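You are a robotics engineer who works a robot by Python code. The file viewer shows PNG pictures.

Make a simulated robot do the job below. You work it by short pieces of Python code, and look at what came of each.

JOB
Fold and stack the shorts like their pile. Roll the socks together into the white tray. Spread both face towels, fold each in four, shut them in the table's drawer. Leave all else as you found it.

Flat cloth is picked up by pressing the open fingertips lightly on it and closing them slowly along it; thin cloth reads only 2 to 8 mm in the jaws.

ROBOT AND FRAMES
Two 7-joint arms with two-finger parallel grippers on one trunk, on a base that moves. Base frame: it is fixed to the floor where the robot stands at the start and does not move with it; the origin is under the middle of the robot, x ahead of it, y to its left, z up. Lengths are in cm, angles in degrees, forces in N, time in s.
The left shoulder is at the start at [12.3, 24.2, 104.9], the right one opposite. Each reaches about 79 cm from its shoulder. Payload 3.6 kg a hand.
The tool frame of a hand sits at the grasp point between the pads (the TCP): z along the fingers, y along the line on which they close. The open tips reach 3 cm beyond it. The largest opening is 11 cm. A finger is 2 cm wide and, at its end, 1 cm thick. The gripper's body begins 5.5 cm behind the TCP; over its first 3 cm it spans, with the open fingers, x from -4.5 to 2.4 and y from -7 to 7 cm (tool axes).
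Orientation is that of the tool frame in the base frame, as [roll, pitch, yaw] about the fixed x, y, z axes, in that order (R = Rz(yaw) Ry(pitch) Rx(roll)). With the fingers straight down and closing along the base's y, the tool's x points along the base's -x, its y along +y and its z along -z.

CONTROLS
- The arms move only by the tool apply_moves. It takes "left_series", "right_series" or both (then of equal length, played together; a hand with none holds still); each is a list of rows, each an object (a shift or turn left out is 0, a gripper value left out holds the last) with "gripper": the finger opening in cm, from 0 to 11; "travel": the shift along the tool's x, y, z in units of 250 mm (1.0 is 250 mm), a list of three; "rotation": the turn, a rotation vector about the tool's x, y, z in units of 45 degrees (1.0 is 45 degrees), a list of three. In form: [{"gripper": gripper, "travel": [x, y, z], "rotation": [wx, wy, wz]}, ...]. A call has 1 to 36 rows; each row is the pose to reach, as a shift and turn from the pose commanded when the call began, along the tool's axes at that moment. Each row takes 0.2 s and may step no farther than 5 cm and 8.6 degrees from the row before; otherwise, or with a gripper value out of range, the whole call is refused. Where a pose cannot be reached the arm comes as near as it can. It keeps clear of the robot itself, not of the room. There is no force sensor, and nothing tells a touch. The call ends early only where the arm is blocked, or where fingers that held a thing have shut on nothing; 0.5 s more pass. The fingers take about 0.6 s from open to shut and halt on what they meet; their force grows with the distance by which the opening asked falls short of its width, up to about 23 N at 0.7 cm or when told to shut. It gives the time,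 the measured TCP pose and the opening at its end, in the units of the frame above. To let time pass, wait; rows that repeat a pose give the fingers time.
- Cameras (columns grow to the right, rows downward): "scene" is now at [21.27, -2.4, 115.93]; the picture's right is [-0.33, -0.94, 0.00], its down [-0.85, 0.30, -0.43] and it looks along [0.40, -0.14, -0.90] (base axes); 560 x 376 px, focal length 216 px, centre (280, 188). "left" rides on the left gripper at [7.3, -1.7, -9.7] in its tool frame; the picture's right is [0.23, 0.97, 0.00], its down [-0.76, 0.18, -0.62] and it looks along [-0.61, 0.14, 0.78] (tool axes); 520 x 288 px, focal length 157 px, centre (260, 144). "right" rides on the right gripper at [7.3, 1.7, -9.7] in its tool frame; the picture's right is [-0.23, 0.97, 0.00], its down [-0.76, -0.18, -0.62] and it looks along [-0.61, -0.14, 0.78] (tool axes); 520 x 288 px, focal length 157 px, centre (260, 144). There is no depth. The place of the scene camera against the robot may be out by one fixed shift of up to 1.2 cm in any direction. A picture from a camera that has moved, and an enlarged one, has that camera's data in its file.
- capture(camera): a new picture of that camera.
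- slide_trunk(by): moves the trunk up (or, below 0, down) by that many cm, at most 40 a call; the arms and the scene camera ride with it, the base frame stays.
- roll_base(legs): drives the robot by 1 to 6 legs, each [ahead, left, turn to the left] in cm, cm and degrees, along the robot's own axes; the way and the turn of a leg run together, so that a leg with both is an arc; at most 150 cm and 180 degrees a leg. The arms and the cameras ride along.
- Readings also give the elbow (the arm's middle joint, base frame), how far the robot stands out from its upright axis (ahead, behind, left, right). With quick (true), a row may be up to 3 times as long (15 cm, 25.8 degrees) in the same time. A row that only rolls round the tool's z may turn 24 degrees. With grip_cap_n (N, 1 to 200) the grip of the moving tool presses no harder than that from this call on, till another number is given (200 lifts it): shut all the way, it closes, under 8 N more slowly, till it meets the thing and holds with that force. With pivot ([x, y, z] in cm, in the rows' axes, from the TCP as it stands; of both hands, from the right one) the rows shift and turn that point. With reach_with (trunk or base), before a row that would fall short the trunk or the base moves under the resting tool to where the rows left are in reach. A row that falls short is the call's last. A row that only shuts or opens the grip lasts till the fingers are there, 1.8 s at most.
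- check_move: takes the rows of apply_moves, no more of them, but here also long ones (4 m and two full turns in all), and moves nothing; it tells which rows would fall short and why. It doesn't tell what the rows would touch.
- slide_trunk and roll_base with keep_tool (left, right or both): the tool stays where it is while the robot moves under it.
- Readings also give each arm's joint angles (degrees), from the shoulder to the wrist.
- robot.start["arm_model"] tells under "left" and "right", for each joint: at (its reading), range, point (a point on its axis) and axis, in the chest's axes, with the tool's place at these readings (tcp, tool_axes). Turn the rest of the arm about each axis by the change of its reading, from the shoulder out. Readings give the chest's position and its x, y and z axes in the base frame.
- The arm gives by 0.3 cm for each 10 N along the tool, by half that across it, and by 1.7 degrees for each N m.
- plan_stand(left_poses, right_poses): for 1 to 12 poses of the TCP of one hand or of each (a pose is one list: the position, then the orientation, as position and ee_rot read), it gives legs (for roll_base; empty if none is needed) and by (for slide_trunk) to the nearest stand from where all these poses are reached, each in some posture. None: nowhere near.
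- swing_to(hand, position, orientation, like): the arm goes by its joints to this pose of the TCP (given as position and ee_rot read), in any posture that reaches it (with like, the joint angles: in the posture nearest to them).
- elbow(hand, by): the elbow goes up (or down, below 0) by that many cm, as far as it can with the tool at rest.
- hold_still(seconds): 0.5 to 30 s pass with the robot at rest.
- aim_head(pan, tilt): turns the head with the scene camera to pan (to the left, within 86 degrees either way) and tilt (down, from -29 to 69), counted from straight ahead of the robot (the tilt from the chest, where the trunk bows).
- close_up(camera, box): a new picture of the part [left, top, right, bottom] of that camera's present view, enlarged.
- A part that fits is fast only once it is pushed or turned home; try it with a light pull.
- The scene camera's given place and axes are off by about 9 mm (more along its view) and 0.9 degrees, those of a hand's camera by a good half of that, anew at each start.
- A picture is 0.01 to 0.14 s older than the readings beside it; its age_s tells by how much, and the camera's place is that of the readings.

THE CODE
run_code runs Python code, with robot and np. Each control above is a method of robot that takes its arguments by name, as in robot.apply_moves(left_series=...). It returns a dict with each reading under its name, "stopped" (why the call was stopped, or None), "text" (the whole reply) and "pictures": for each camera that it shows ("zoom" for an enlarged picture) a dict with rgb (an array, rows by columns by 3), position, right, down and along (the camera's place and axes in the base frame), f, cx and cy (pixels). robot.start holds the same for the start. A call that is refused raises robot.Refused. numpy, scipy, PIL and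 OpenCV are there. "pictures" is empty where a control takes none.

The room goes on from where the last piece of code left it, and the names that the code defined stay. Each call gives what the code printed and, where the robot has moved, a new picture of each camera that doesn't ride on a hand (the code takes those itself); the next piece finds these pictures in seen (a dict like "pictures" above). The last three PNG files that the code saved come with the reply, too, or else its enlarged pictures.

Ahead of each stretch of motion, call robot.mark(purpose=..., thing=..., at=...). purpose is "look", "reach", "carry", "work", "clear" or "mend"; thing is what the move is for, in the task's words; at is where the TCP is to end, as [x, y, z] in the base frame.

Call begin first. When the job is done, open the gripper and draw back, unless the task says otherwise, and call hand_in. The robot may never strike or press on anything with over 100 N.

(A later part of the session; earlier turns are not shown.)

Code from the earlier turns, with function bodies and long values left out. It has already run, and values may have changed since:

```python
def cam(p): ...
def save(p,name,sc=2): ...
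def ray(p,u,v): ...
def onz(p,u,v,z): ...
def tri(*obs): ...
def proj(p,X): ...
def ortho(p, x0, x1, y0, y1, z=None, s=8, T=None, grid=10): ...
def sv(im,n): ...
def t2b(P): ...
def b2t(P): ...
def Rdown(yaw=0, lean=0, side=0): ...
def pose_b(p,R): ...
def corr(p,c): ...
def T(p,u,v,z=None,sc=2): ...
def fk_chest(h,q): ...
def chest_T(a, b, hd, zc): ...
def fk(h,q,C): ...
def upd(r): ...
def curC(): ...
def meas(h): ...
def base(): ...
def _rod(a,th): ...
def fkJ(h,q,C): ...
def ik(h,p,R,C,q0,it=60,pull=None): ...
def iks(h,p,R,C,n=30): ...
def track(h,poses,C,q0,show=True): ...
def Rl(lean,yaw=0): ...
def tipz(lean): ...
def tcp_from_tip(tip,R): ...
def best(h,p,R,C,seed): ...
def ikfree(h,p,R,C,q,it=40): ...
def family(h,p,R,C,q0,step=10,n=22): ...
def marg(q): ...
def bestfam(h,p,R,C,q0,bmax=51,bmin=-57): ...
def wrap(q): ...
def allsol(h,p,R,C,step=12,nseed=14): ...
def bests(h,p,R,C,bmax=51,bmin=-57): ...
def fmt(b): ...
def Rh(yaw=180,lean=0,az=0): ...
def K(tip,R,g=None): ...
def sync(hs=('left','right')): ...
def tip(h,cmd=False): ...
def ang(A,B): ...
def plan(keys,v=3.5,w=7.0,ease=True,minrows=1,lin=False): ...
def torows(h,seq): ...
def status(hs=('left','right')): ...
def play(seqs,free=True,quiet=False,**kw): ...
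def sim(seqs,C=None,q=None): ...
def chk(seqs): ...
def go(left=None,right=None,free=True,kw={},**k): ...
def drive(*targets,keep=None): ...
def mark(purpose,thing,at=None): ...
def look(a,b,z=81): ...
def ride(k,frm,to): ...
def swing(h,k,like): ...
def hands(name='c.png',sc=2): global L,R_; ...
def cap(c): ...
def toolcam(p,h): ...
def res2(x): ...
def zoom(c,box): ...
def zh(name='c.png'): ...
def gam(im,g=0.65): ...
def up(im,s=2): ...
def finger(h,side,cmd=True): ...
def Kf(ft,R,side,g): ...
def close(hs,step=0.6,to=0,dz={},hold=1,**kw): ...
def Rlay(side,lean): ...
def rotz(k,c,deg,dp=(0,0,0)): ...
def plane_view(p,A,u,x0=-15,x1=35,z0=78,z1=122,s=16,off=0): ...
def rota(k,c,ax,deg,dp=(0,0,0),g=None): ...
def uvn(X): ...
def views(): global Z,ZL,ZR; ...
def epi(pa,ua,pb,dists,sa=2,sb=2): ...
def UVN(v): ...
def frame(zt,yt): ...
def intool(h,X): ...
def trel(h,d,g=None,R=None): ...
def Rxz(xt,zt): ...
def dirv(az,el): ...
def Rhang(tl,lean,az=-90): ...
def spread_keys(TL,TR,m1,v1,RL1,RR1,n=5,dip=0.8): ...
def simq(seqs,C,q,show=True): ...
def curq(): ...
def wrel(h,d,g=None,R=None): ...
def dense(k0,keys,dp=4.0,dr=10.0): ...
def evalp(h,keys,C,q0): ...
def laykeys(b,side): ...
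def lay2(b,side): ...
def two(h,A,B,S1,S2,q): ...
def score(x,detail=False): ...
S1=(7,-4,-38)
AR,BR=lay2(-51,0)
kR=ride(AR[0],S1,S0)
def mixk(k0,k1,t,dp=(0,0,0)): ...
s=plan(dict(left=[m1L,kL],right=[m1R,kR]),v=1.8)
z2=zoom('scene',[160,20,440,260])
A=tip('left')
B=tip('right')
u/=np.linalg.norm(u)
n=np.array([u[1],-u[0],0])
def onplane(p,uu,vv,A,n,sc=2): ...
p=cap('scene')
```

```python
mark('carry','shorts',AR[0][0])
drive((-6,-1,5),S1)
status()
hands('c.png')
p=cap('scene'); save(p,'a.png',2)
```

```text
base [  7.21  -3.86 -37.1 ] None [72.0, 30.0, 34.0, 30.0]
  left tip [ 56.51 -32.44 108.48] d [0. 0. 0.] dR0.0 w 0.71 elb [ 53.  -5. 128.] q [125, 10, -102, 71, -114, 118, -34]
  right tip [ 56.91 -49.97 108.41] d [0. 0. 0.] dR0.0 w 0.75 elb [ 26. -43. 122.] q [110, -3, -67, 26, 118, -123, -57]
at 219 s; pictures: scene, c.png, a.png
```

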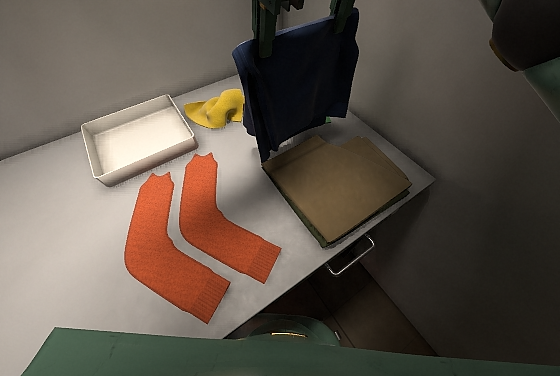

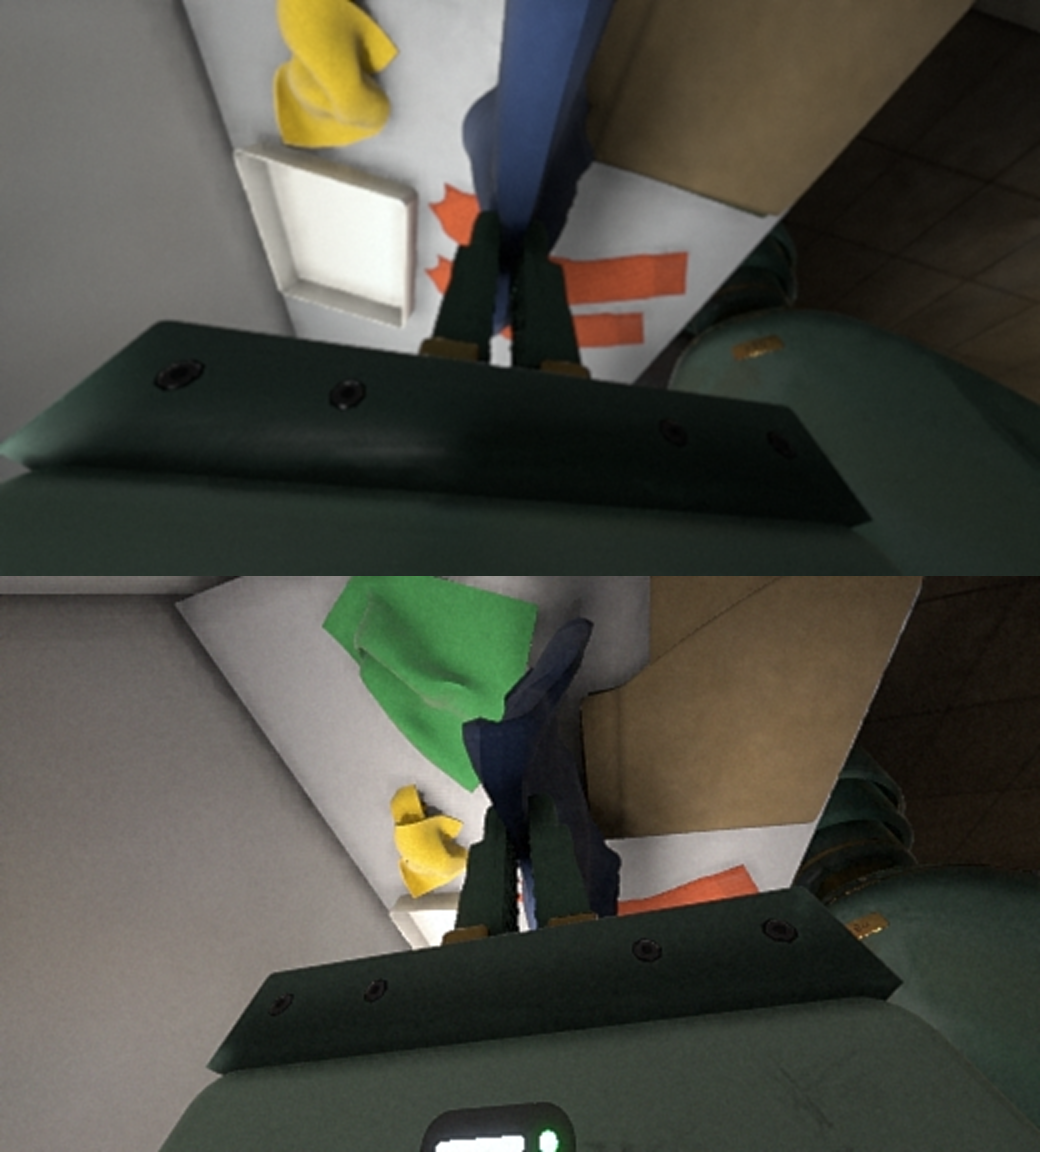

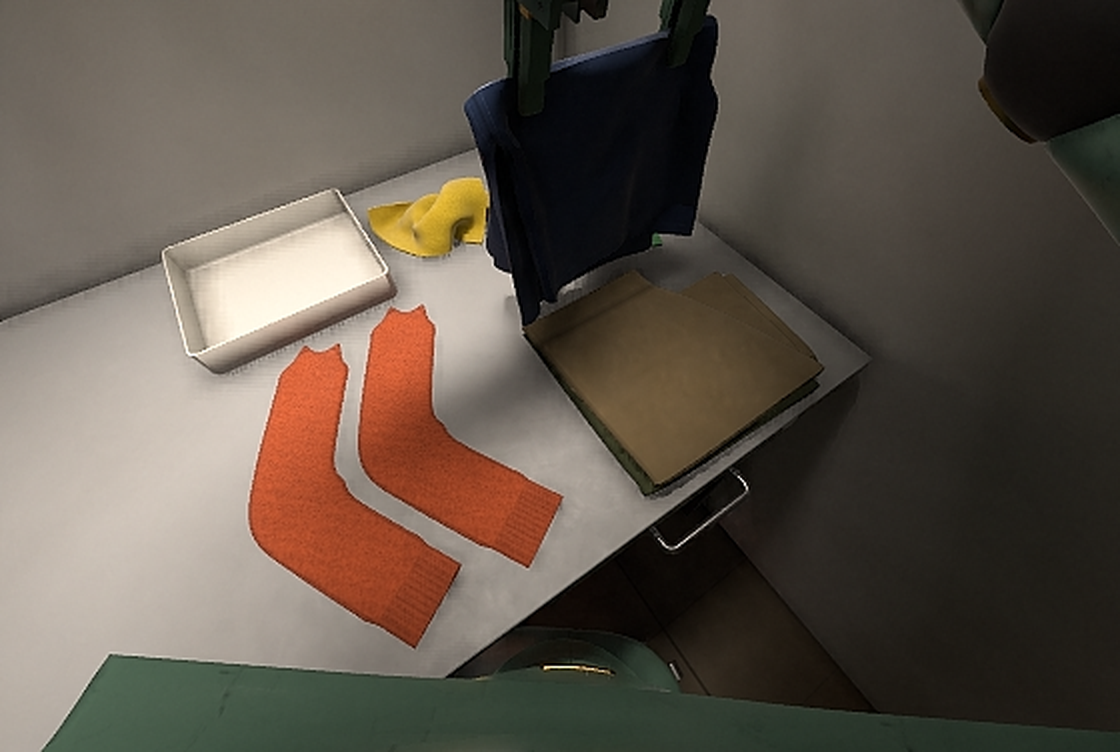

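```python
p=cap('scene'); P_pile1=p
for nm,(uu,vv) in dict(far_left=(525,332),waist_r=(637,270),hem_r=(735,275),near_r=(822,368),near_l=(657,486)).items(): print(nm,T(p,uu,vv,82.4))
print('table corner',T(p,870,358,80.2), T(p,460,668,80.2))
im=ortho(p,20,70,-68,-18,z=82.4,s=16,T=t2b,grid=5); sv(im,'a.png')
z2=zoom('scene',[210,10,410,190]); save(z2,'b.png',2); 
L_=cap('left'); Rr=cap('right'); P_hL1=L_; P_hR1=Rr
sv(np.hstack([ortho(L_,20,70,-68,-18,z=82.4,s=10,T=t2b,grid=5),ortho(Rr,20,70,-68,-18,z=82.4,s=10,T=t2b,grid=5)]),'c.png')
```

```text
far_left [ 54.12 -29.1   82.4 ]
waist_r [ 54.84 -48.56  82.4 ]
hem_r [ 46.2  -59.67  82.4 ]
near_r [ 28.75 -57.03  82.4 ]
near_l [ 28.54 -30.23  82.4 ]
table corner [ 26.62 -65.67  80.2 ] [25.73 -5.03 80.2 ]
at 221 s; pictures: a.png, b.png, c.png
```

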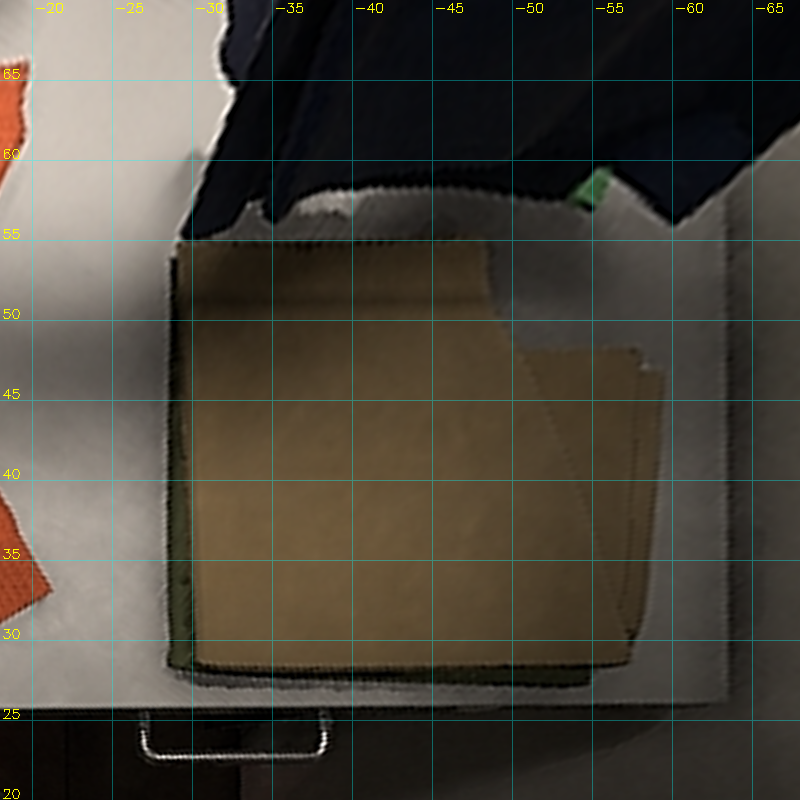

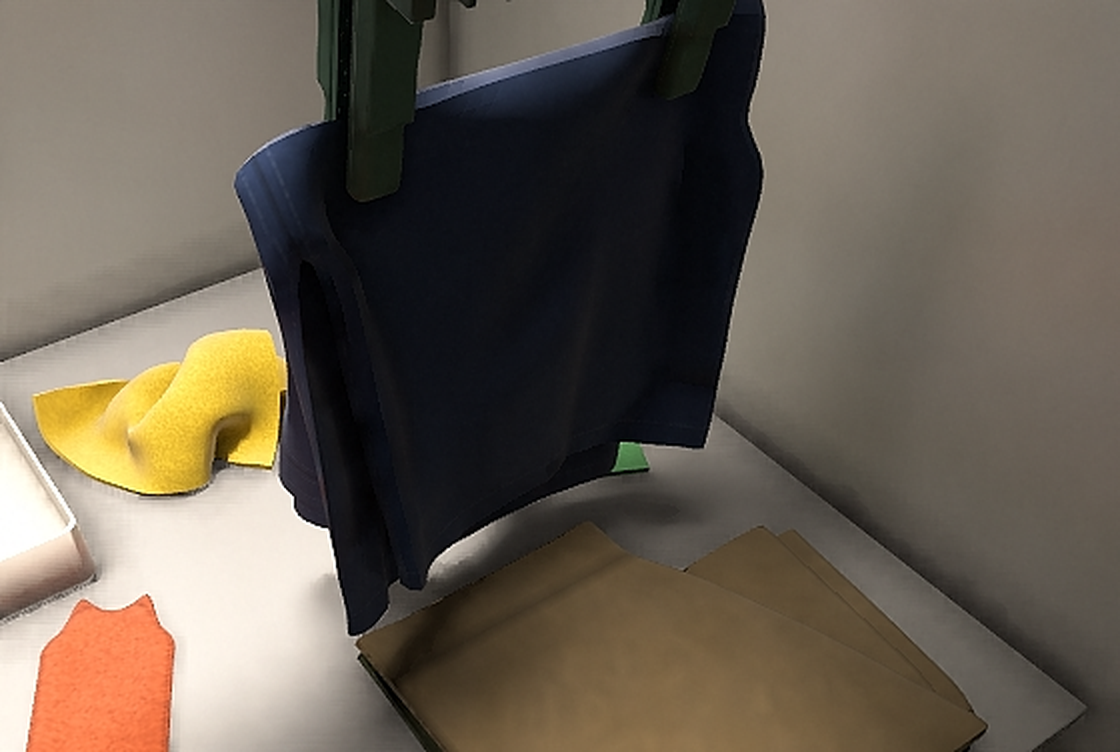

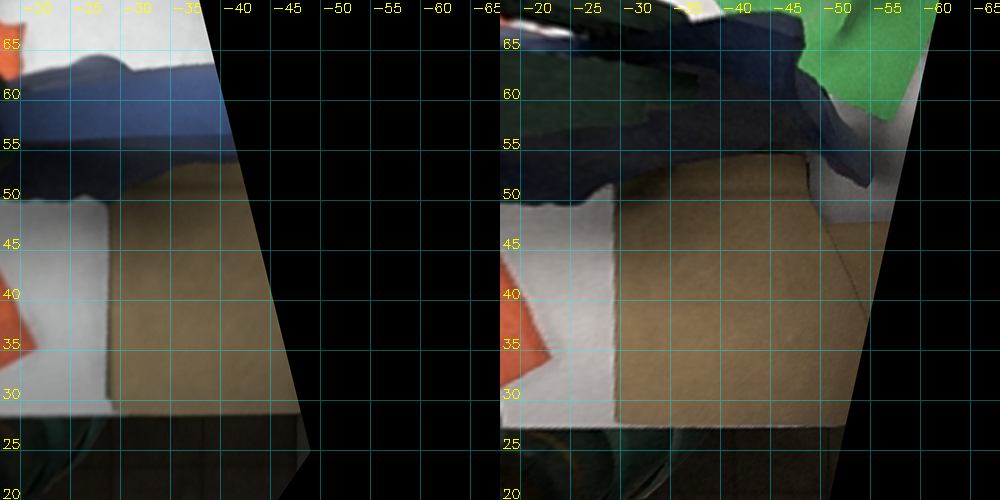

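```python
bL,bR=-33.4,-50.9
def lk(a,z,lean,g=0): return K((a,bL,z),Rlay(-3,lean),g),K((a,bR,z+0.2),Rlay(0,lean),g)
ks=[lk(57,105,10),lk(51,102.8,16),lk(45,98.3,26)]
s=plan(dict(left=[k[0] for k in ks],right=[k[1] for k in ks]),v=1.3)
sim(s)
mark('carry','shorts',(32,bR,87))
play(s)
hands('c.png')
z2=zoom('scene',[220,40,460,270]); save(z2,'b.png',2)
```

```text
left 0 [ 56. -33. 111.] [ 125.   10. -102.   71. -114.  118.  -34.] err0.0 elb [ 53.  -5. 127.]
   left 2 [ 56. -33. 109.] [ 122.   10. -102.   70. -115.  115.  -33.] err0.0 elb [ 53.  -6. 126.]
   left 5 [ 54. -34. 107.] [ 121.    9. -102.   76. -117.  114.  -26.] err0.0 elb [ 53.  -6. 126.]
   left 7 [ 51. -34. 106.] [ 121.    8. -101.   82. -119.  114.  -19.] err0.0 elb [ 53.  -6. 126.]
   left 10 [ 48. -34. 104.] [ 121.    5. -102.   88. -123.  114.  -10.] err0.0 elb [ 52.  -8. 125.]
   left 12 [ 46. -34. 103.] [ 120.    2. -102.   91. -125.  114.   -4.] err0.0 elb [ 51.  -9. 125.]
   left 15 [ 44. -34. 101.] [ 119.   -1. -104.   94. -128.  115.    1.] err0.0 elb [ 50. -10. 125.]
   left max elbow b -5 min -10, minz 125 maxerr 0.0 minmarg 22
   right 0 [ 56. -50. 111.] [ 110.   -3.  -67.   26.  117. -122.  -57.] err0.0 elb [ 26. -43. 121.]
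   right 2 [ 56. -51. 109.] [ 107.   -1.  -68.   29.  116. -119.  -57.] err0.0 elb [ 26. -44. 120.]
   right 5 [ 54. -51. 107.] [ 102.   10.  -68.   51.  116. -118.  -48.] err0.0 elb [ 23. -49. 117.]
   right 7 [ 51. -51. 106.] [  99.   19.  -68.   68.  117. -116.  -42.] err0.0 elb [ 19. -53. 116.]
   right 10 [ 48. -51. 105.] [  94.   29.  -67.   84.  113. -111.  -39.] err0.0 elb [ 15. -56. 113.]
   right 12 [ 46. -51. 103.] [  90.   34.  -65.   93.  109. -107.  -38.] err0.0 elb [ 12. -57. 111.]
   right 15 [ 44. -51. 101.] [  85.   40.  -63.  101.  104. -101.  -39.] err0.0 elb [  9. -58. 110.]
   right max elbow b -43 min -58, minz 110 maxerr 0.0 minmarg 20
rows 16 t 225.2
  left tip [ 45.01 -33.39  98.29] d [ 0.02  0.02 -0.01] dR0.2 w 0.68 elb [ 50. -10. 125.] q [120, -1, -104, 94, -127, 114, 2]
  right tip [ 45.02 -50.85  98.45] d [ 0.02  0.05 -0.05] dR0.1 w 0.75 elb [  9. -58. 109.] q [84, 40, -62, 102, 104, -102, -39]
at 225 s; pictures: scene, c.png, b.png
```

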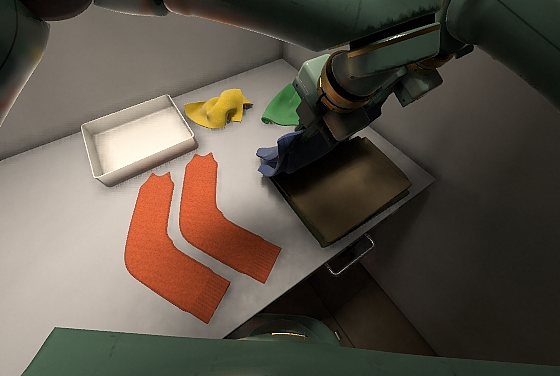

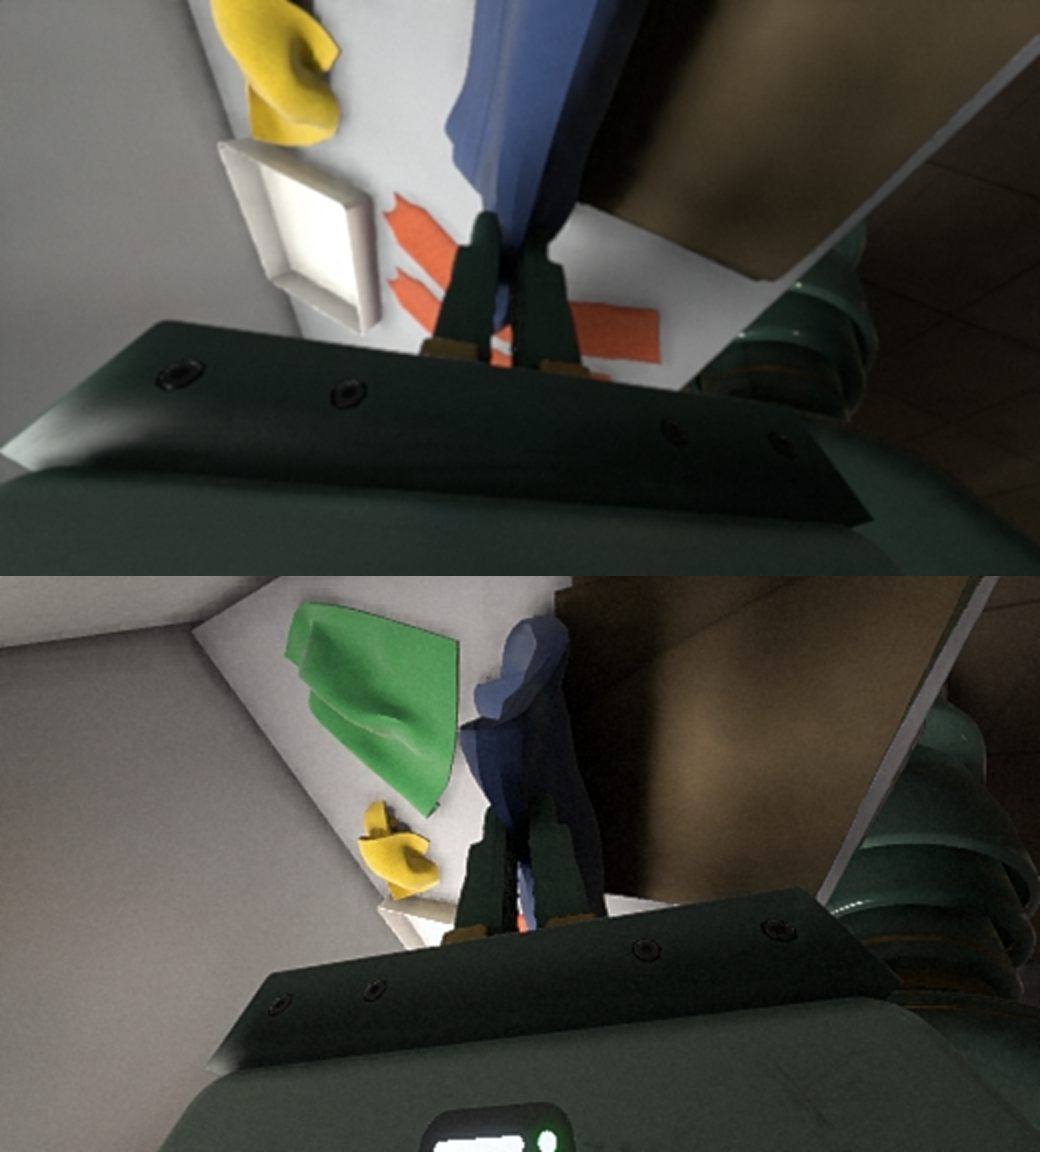

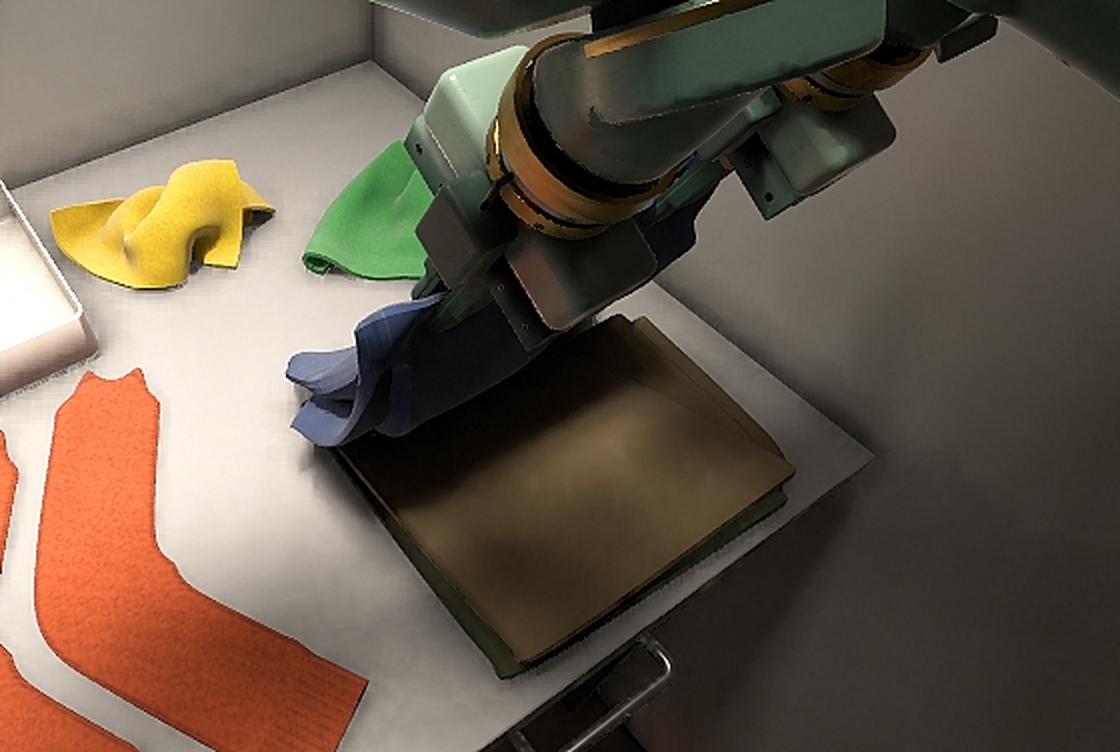

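```python
q=curq(); S1=tuple(base())
for S2 in [(-7,-8,-50),(-8,-9,-50),(-9,-10,-48),(-8,-10,-52)]:
  for h,i in (('left',0),('right',1)):
    A=[lk(45,98.3,26)[i]]; B=[lk(38,91.8,42)[i],lk(32.3,85.3,60)[i],lk(27,88,60,3)[i]]
    e=two(h,A,B,S1+(115.6,),S2+(115.6,),q[h]); print(S2,h,'%.1f %.0f %.0f'%(e['err'],e['marg'],e['bmin']),np.round(e['q']))
drive((-8,-9,-50),keep='both')
status()
```

```text
(-7, -8, -50) left 0.0 8 -28 [ 110.  -15. -129.  107. -150.  136.   32.]
(-7, -8, -50) right 0.0 6 -57 [ 51.  36. -60. 111.  50. -48. -59.]
(-8, -9, -50) left 0.0 7 -28 [ 110.  -12. -130.  110. -152.  137.   32.]
(-8, -9, -50) right 0.0 1 -57 [ 50.  33. -60. 111.  49. -50. -59.]
(-9, -10, -48) left 0.0 6 -28 [ 110.  -12. -130.  111. -153.  136.   32.]
(-9, -10, -48) right 0.0 4 -57 [ 52.  34. -62. 112.  45. -51. -53.]
(-8, -10, -52) left 0.0 6 -30 [ 110.  -10. -130.  114. -153.  139.   34.]
(-8, -10, -52) right 0.6 2 -61 [ 79.  35. -95. 110.  31. -37. -25.]
base [ -7.92  -9.43 -49.8 ] None [68.0, 32.0, 48.0, 31.0]
  left tip [ 45.01 -33.57  98.26] d [0. 0. 0.] dR0.0 w 0.68 elb [ 45.  -8. 125.] q [124, 38, -115, 109, -132, 109, -6]
  right tip [ 45.01 -51.06  98.44] d [0. 0. 0.] dR0.0 w 0.75 elb [  7. -45. 115.] q [97, -19, -63, 27, 91, -88, -71]
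at 230 s; pictures: scene
```

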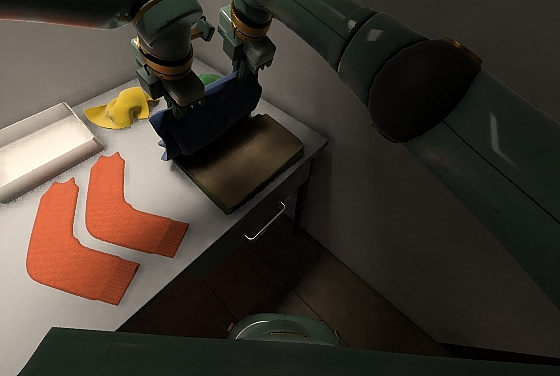

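```python
p=cap('scene'); P_pile2=p
im=ortho(p,20,70,-68,-18,z=82.4,s=16,T=t2b,grid=5); sv(im,'a.png')
z2=zoom('scene',[140,70,320,240]); save(z2,'b.png',2); Z_pile2=z2
ks=[lk(38,91.8,42),lk(32.5,85.6,58)]
s=plan(dict(left=[k[0] for k in ks],right=[k[1] for k in ks]),v=1.4)
sim(s); chk(s)
```

```text
left 0 [ 43. -34. 101.] [ 124.   37. -115.  110. -133.  109.   -5.] err0.0 elb [ 45.  -8. 125.]
   left 2 [ 41. -34.  99.] [ 123.   34. -117.  113. -137.  111.    2.] err0.0 elb [ 44. -10. 124.]
   left 5 [ 38. -34.  96.] [ 120.   27. -120.  117. -144.  114.   12.] err0.0 elb [ 43. -14. 124.]
   left 7 [ 36. -34.  94.] [ 118.   21. -122.  118. -148.  117.   18.] err0.0 elb [ 42. -16. 123.]
   left 10 [ 34. -34.  92.] [ 115.   12. -127.  117. -153.  123.   25.] err0.0 elb [ 39. -21. 121.]
   left 12 [ 32. -34.  89.] [ 112.    4. -130.  115. -155.  127.   29.] err0.0 elb [ 36. -24. 120.]
   left 15 [ 30. -34.  87.] [ 108.   -3. -133.  111. -157.  130.   32.] err0.0 elb [ 33. -26. 117.]
   left max elbow b -8 min -26, minz 117 maxerr 0.0 minmarg 7
   right 0 [ 43. -51. 101.] [ 95. -16. -63.  34.  91. -88. -68.] err0.0 elb [  6. -47. 114.]
   right 2 [ 41. -51.  99.] [ 89.  -7. -66.  53.  87. -86. -60.] err0.0 elb [  3. -51. 110.]
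   right 5 [ 38. -51.  97.] [ 81.   4. -67.  72.  80. -80. -55.] err0.0 elb [ -1. -54. 106.]
   right 7 [ 36. -51.  95.] [ 77.   9. -67.  81.  74. -75. -54.] err0.0 elb [ -4. -55. 104.]
   right 10 [ 34. -51.  92.] [ 68.  17. -67.  91.  63. -65. -55.] err0.0 elb [ -9. -56. 100.]
   right 12 [ 32. -51.  90.] [ 63.  20. -66.  95.  56. -57. -56.] err0.0 elb [-12. -56.  98.]
   right 15 [ 30. -51.  87.] [ 56.  24. -65.  98.  48. -48. -59.] err0.0 elb [-15. -55.  96.]
   right max elbow b -47 min -56, minz 96 maxerr 0.0 minmarg 7
every row is in reach
at 230 s; pictures: scene, a.png, b.png
```

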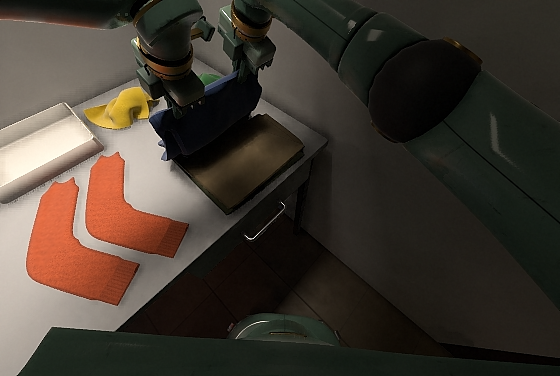

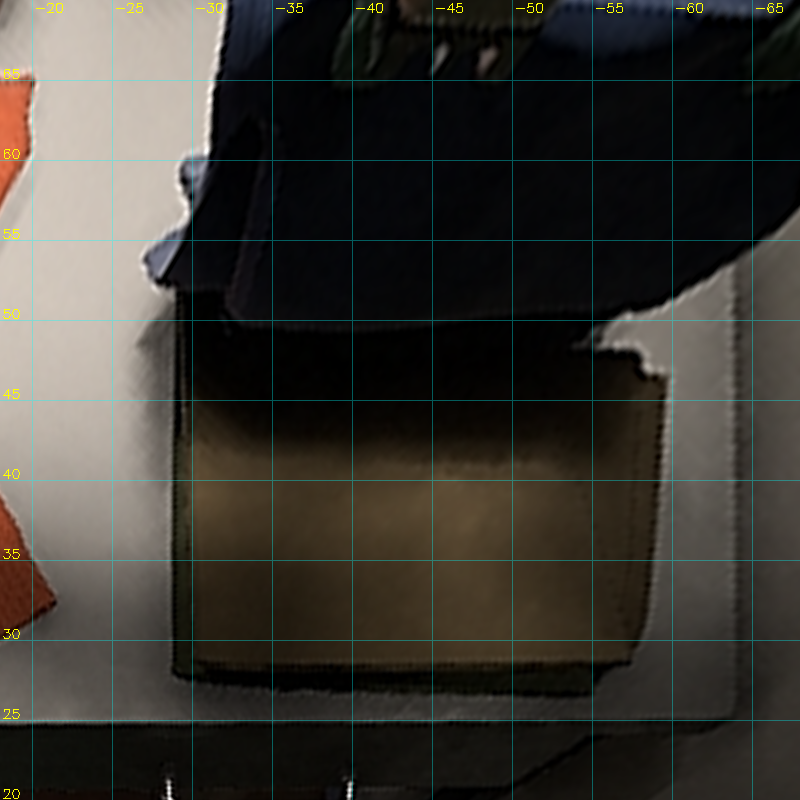

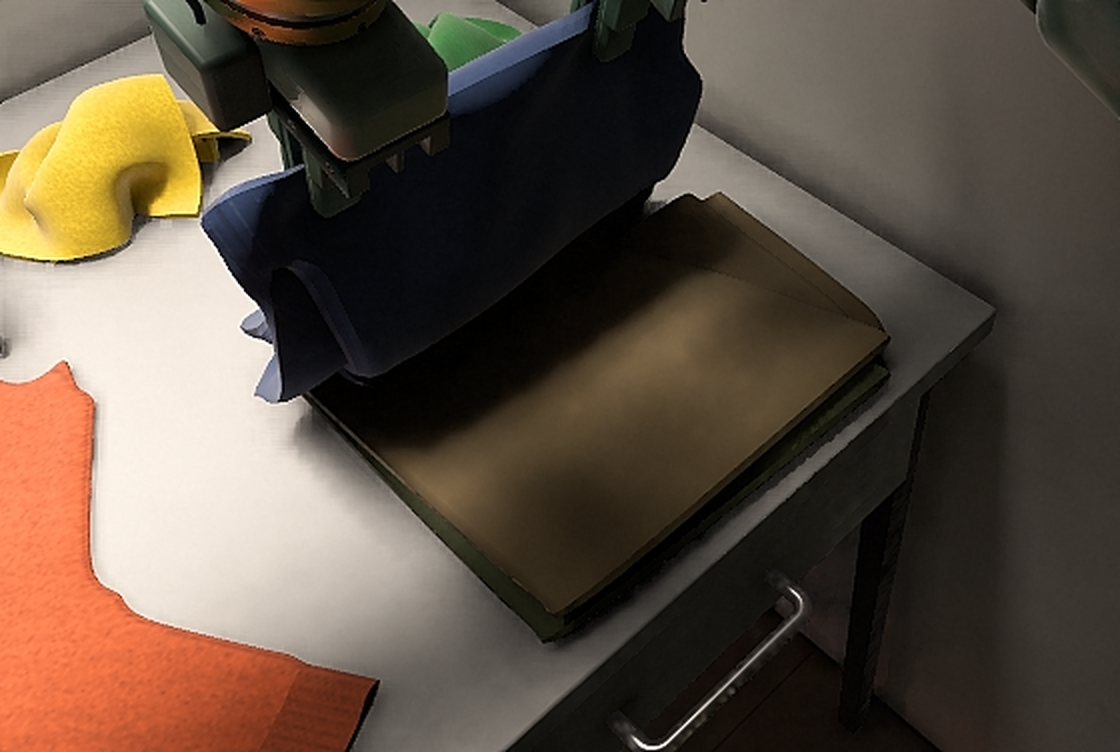

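```python
play(s)
hands('c.png')
p=cap('scene')
im=ortho(p,20,70,-68,-18,z=83.3,s=16,T=t2b,grid=5); sv(gam(im,0.7),'a.png')
z2=zoom('scene',[140,70,340,240]); sv(gam(up(z2['rgb'],2),0.7),'b.png')
```

```text
rows 16 t 233.6
  left tip [ 32.48 -33.35  85.64] d [-0.03  0.04  0.03] dR0.2 w 0.68 elb [ 32. -27. 118.] q [109, -5, -135, 111, -153, 128, 35]
  right tip [ 32.45 -50.89  85.79] d [-0.06  0.   -0.01] dR0.2 w 0.75 elb [-15. -55.  95.] q [56, 24, -65, 98, 48, -48, -59]
at 234 s; pictures: scene, c.png, a.png, b.png
```

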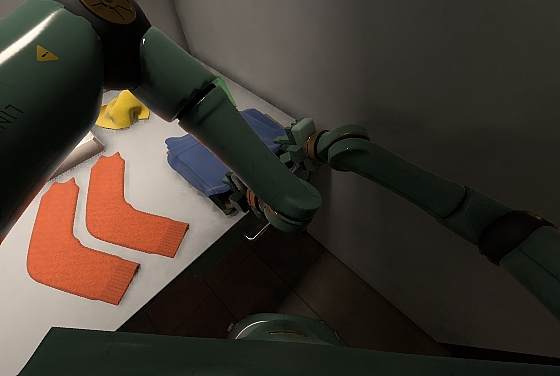

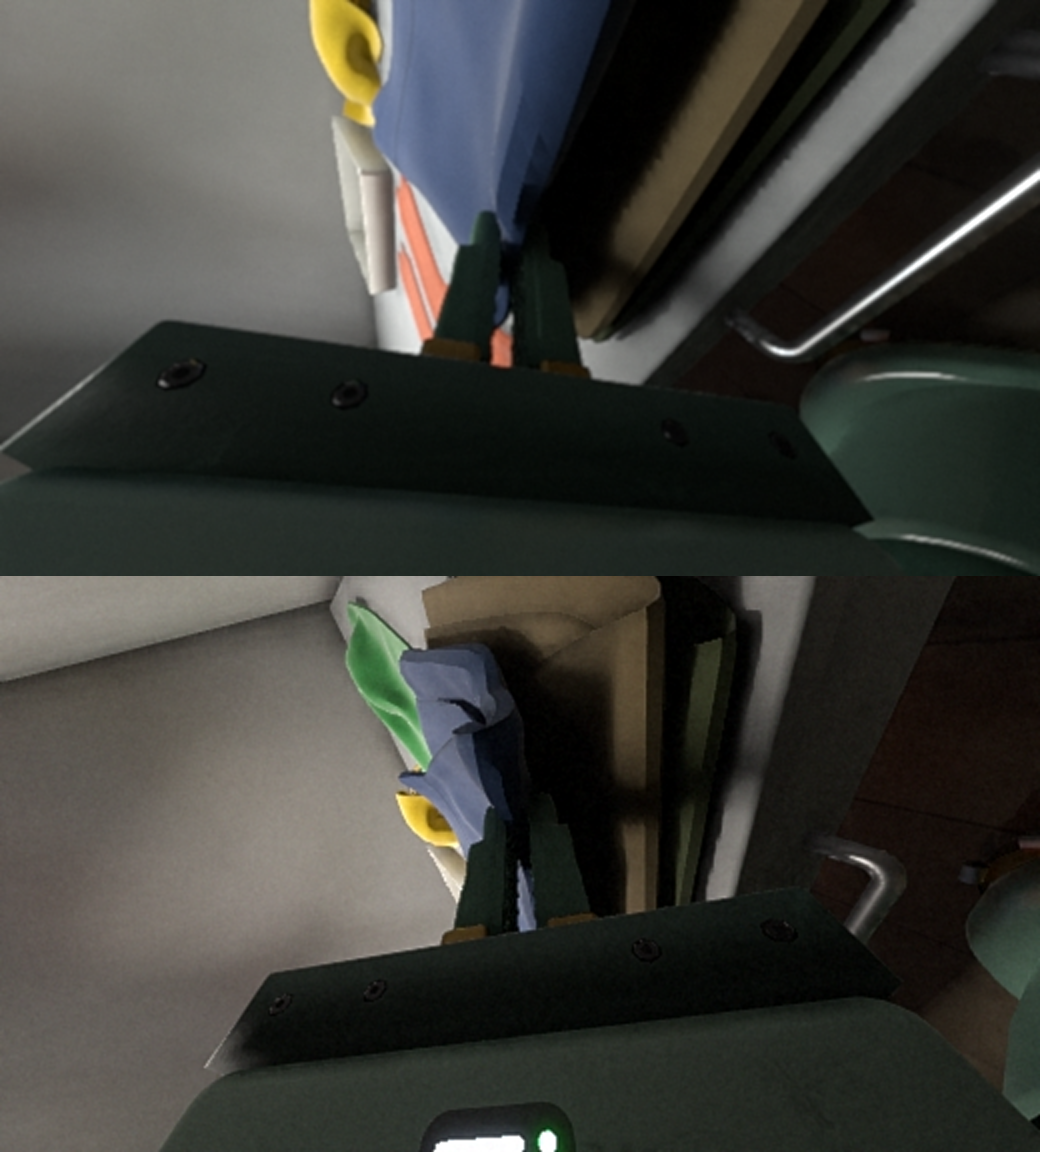

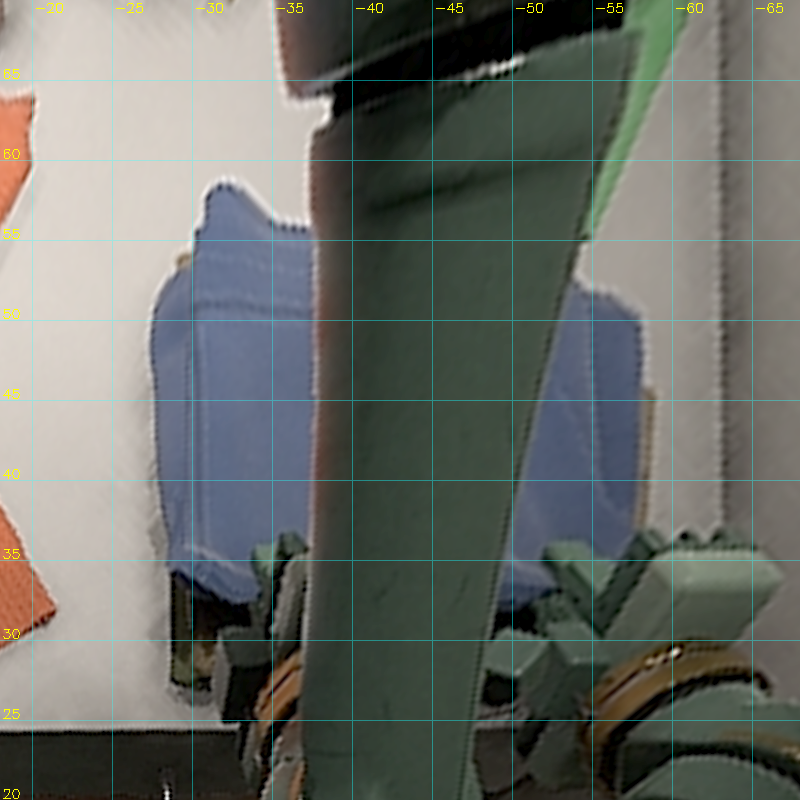

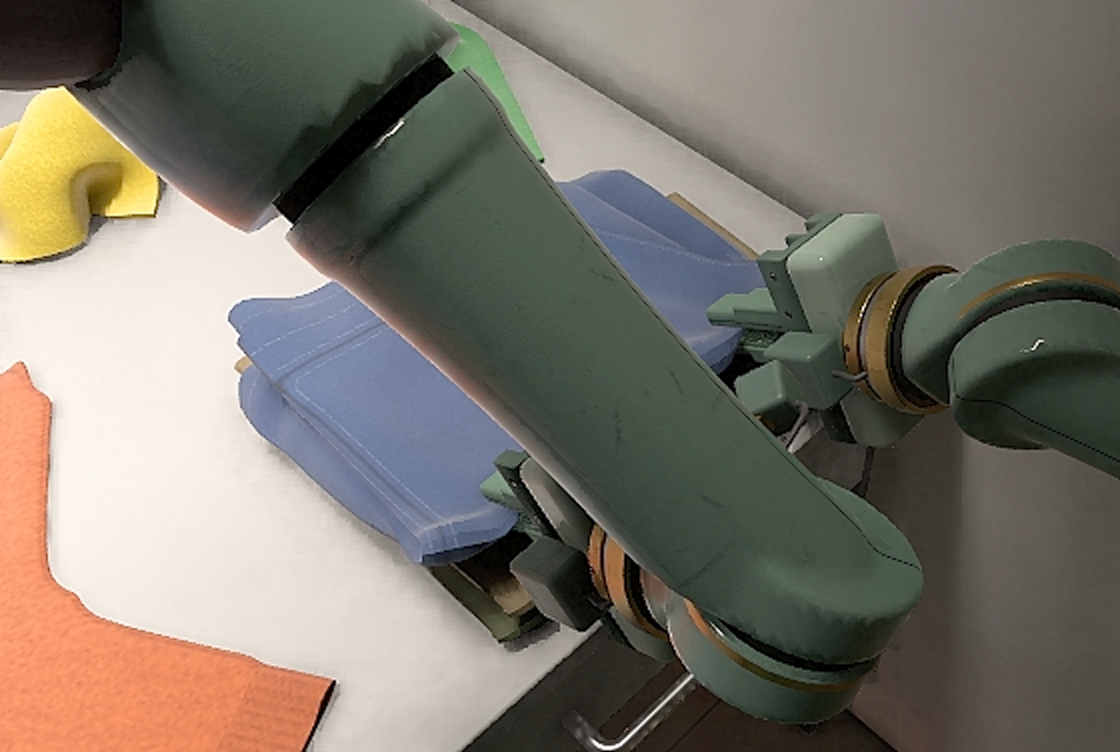

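```python
ks=[lk(31.6,84.6,60)]
s=plan(dict(left=[k[0] for k in ks],right=[k[1] for k in ks]),v=0.8); play(s)
mark('clear','shorts',(23,bR,90))
ks=[lk(31.6,84.6,60,2.4)]
s=plan(dict(left=[k[0] for k in ks],right=[k[1] for k in ks]),v=0.8,minrows=2); play(s,free=False)
ks=[lk(28.2,85.6,60,2.6),lk(25.5,88,56,2.6)]
s=plan(dict(left=[k[0] for k in ks],right=[k[1] for k in ks]),v=1.5); sim(s); chk(s)
hands('c.png')
```

```text
rows 4 t 234.6
  left tip [ 31.59 -33.5   84.61] d [-0.01 -0.1   0.02] dR0.3 w 0.68 elb [ 31. -28. 117.] q [107, -8, -136, 109, -154, 129, 36]
  right tip [ 31.66 -50.9   84.8 ] d [0.06 0.   0.  ] dR0.2 w 0.75 elb [-16. -54.  95.] q [53, 25, -64, 99, 44, -44, -60]
rows 3 t 235.4
  left tip [ 31.61 -33.37  84.68] d [0.01 0.04 0.07] dR0.4 w 2.31 elb [ 31. -28. 117.] q [108, -8, -136, 109, -154, 129, 37]
  right tip [ 31.52 -50.94  84.88] d [-0.08 -0.03  0.07] dR0.3 w 2.35 elb [-16. -54.  95.] q [52, 26, -64, 99, 44, -44, -60]
   left 0 [ 28. -34.  86.] [ 107.   -9. -136.  109. -153.  129.   36.] err0.0 elb [ 30. -28. 117.]
   left 1 [ 27. -34.  86.] [ 107.  -10. -135.  109. -153.  130.   36.] err0.0 elb [ 30. -28. 117.]
   left 2 [ 26. -34.  87.] [ 108.  -12. -134.  109. -152.  132.   36.] err0.0 elb [ 29. -29. 117.]
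   left 3 [ 25. -34.  87.] [ 108.  -12. -133.  109. -151.  133.   36.] err0.0 elb [ 28. -29. 118.]
   left 4 [ 24. -34.  88.] [ 109.  -12. -130.  110. -150.  133.   36.] err0.0 elb [ 28. -29. 118.]
   left 5 [ 23. -34.  89.] [ 110.  -12. -128.  111. -149.  133.   35.] err0.0 elb [ 28. -29. 119.]
   left 6 [ 23. -34.  90.] [ 111.  -12. -127.  112. -148.  134.   35.] err0.0 elb [ 28. -29. 119.]
   left max elbow b -28 min -29, minz 117 maxerr 0.0 minmarg 11
   right 0 [ 28. -51.  86.] [ 52.  26. -64. 100.  44. -44. -60.] err0.0 elb [-17. -54.  95.]
   right 1 [ 27. -51.  87.] [ 52.  28. -64. 103.  44. -45. -59.] err0.0 elb [-18. -55.  95.]
   right 2 [ 26. -51.  87.] [ 51.  30. -63. 105.  44. -46. -59.] err0.0 elb [-19. -55.  95.]
   right 3 [ 25. -51.  88.] [ 51.  32. -63. 108.  46. -48. -57.] err0.0 elb [-20. -55.  95.]
   right 4 [ 24. -51.  89.] [ 52.  34. -63. 111.  48. -51. -56.] err0.0 elb [-20. -56.  96.]
   right 5 [ 23. -51.  89.] [ 53.  35. -63. 113.  50. -54. -54.] err0.0 elb [-21. -56.  96.]
   right 6 [ 23. -51.  90.] [ 54.  36. -63. 114.  52. -55. -54.] err0.0 elb [-21. -57.  97.]
   right max elbow b -54 min -57, minz 95 maxerr 0.0 minmarg 30
every row is in reach
at 235 s; pictures: scene, c.png
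```

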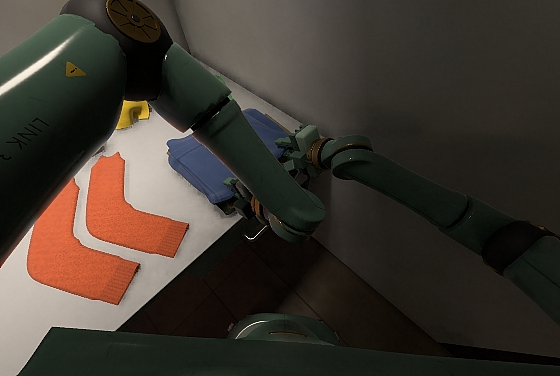

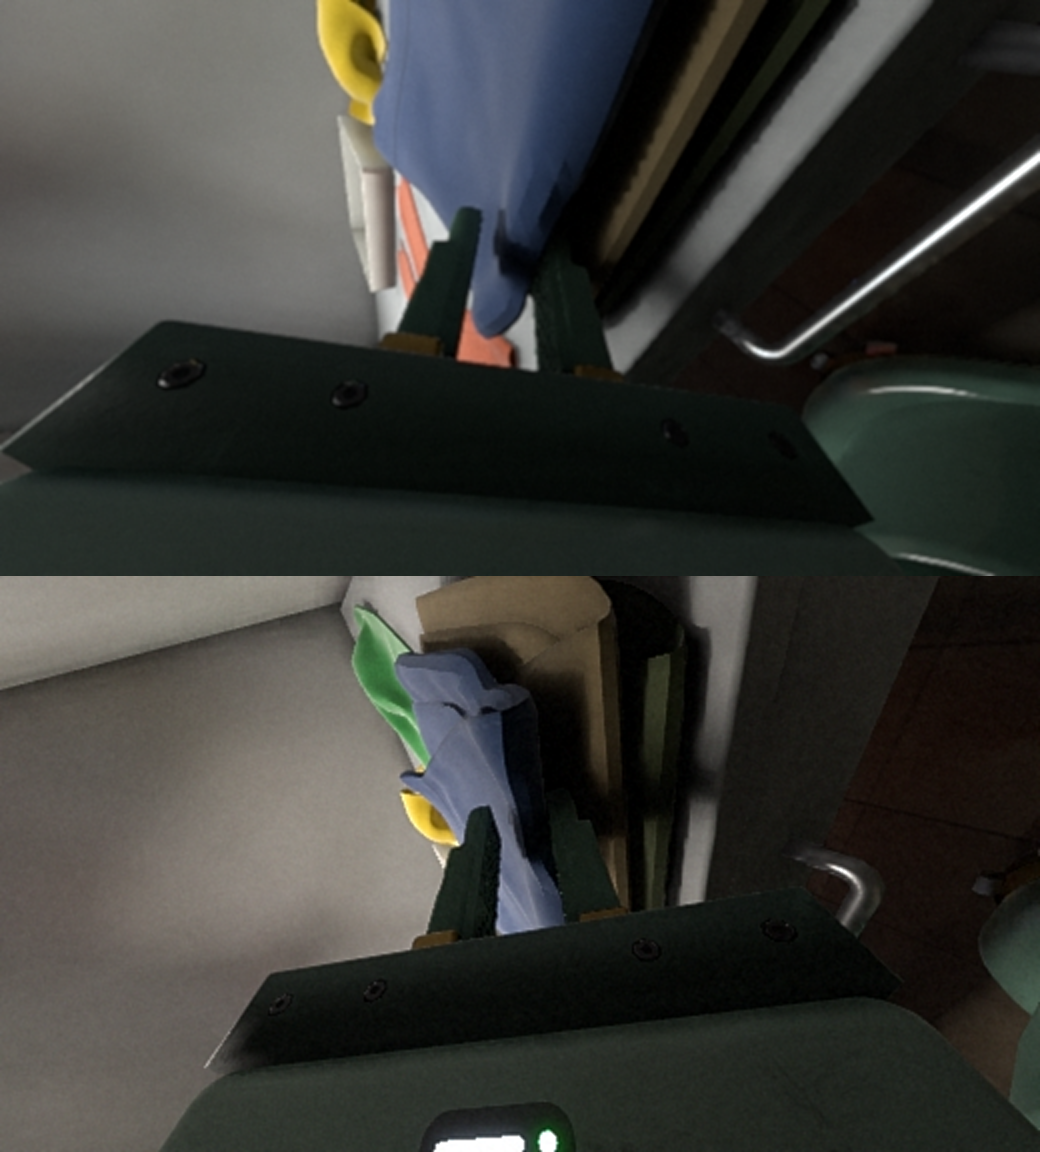

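```python
play(s,free=True)
hands('c.png')
z2=zoom('scene',[140,70,340,240]); sv(gam(up(z2['rgb'],2),0.7),'b.png')
```

```text
rows 7 t 237.4
  left tip [ 25.49 -33.31  88.01] d [-0.01  0.1   0.01] dR0.1 w 2.58 elb [ 28. -29. 119.] q [111, -12, -127, 112, -148, 133, 36]
  right tip [ 25.38 -50.92  88.28] d [-0.12 -0.02  0.08] dR0.1 w 2.65 elb [-21. -57.  97.] q [54, 36, -63, 115, 51, -56, -53]
at 237 s; pictures: scene, c.png, b.png
```

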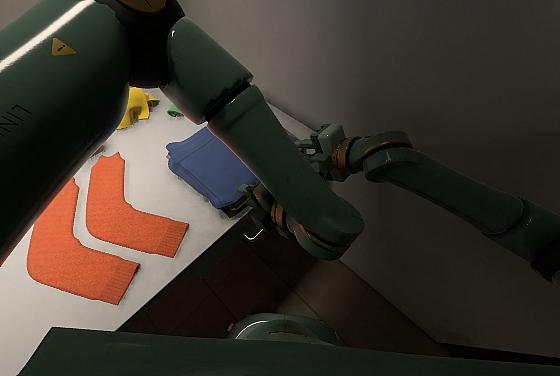

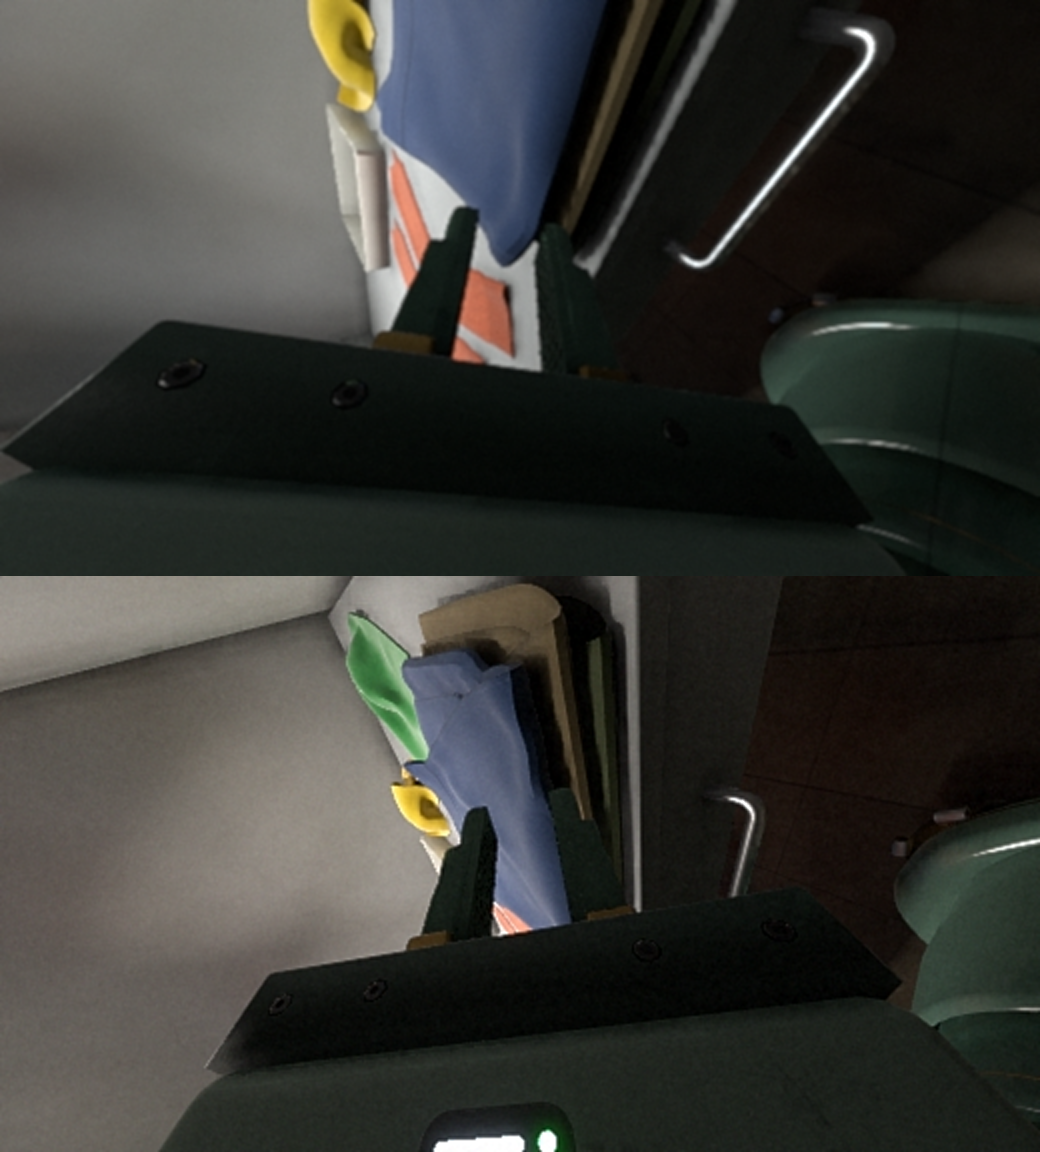

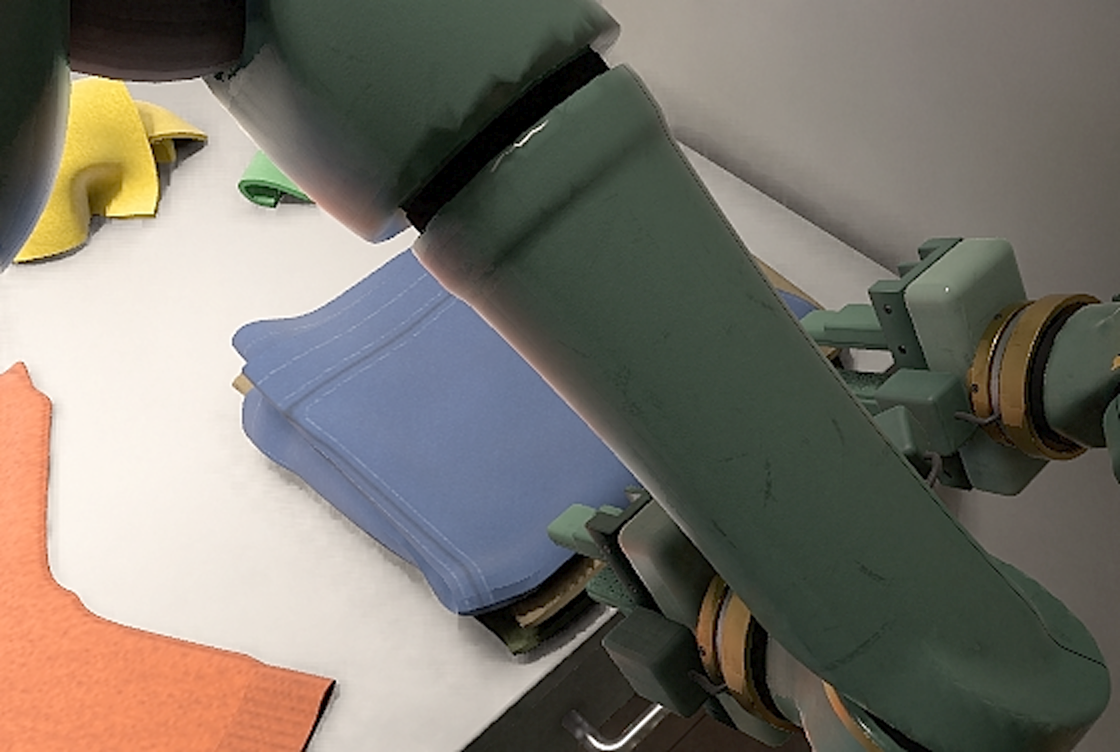

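```python
L_=cap('left'); Rr=cap('right')
def tri2(*obs):
    r=tri(*[(p,u/2,v/2) for p,u,v in obs]); return b2t(r[0]),np.round(r[1],2)
print('right bend',tri2((L_,880,38),(Rr,756,224),(P_pile1,746,490),(Z_pile2,803,602)))
print('left bend',tri2((L_,697,266),(P_pile1,672,549),(Z_pile2,650,746)))
print('right att',tri2((L_,815,22),(Rr,712,220),(Z_pile2,775,578)))
print('left att',tri2((L_,672,247),(Z_pile2,620,722)))
im=ortho(P_pile1,22,98,-34,18,z=80.6,s=14,T=t2b,grid=5); sv(im,'a.png')
sv(gam(up(Z_pile2['rgb'],2),0.45),'b.png')
```

```text
right bend (array([ 23.23, -43.64,  71.01]), array([0.71, 0.3 , 0.13, 0.54]))
left bend (array([ 22.86, -30.04,  73.25]), array([0.24, 0.15, 0.09]))
right att (array([ 25.91, -43.52,  71.48]), array([0.49, 0.15, 0.4 ]))
left att (array([ 25.19, -29.88,  72.96]), array([0.25, 0.25]))
at 237 s; pictures: a.png, b.png
```

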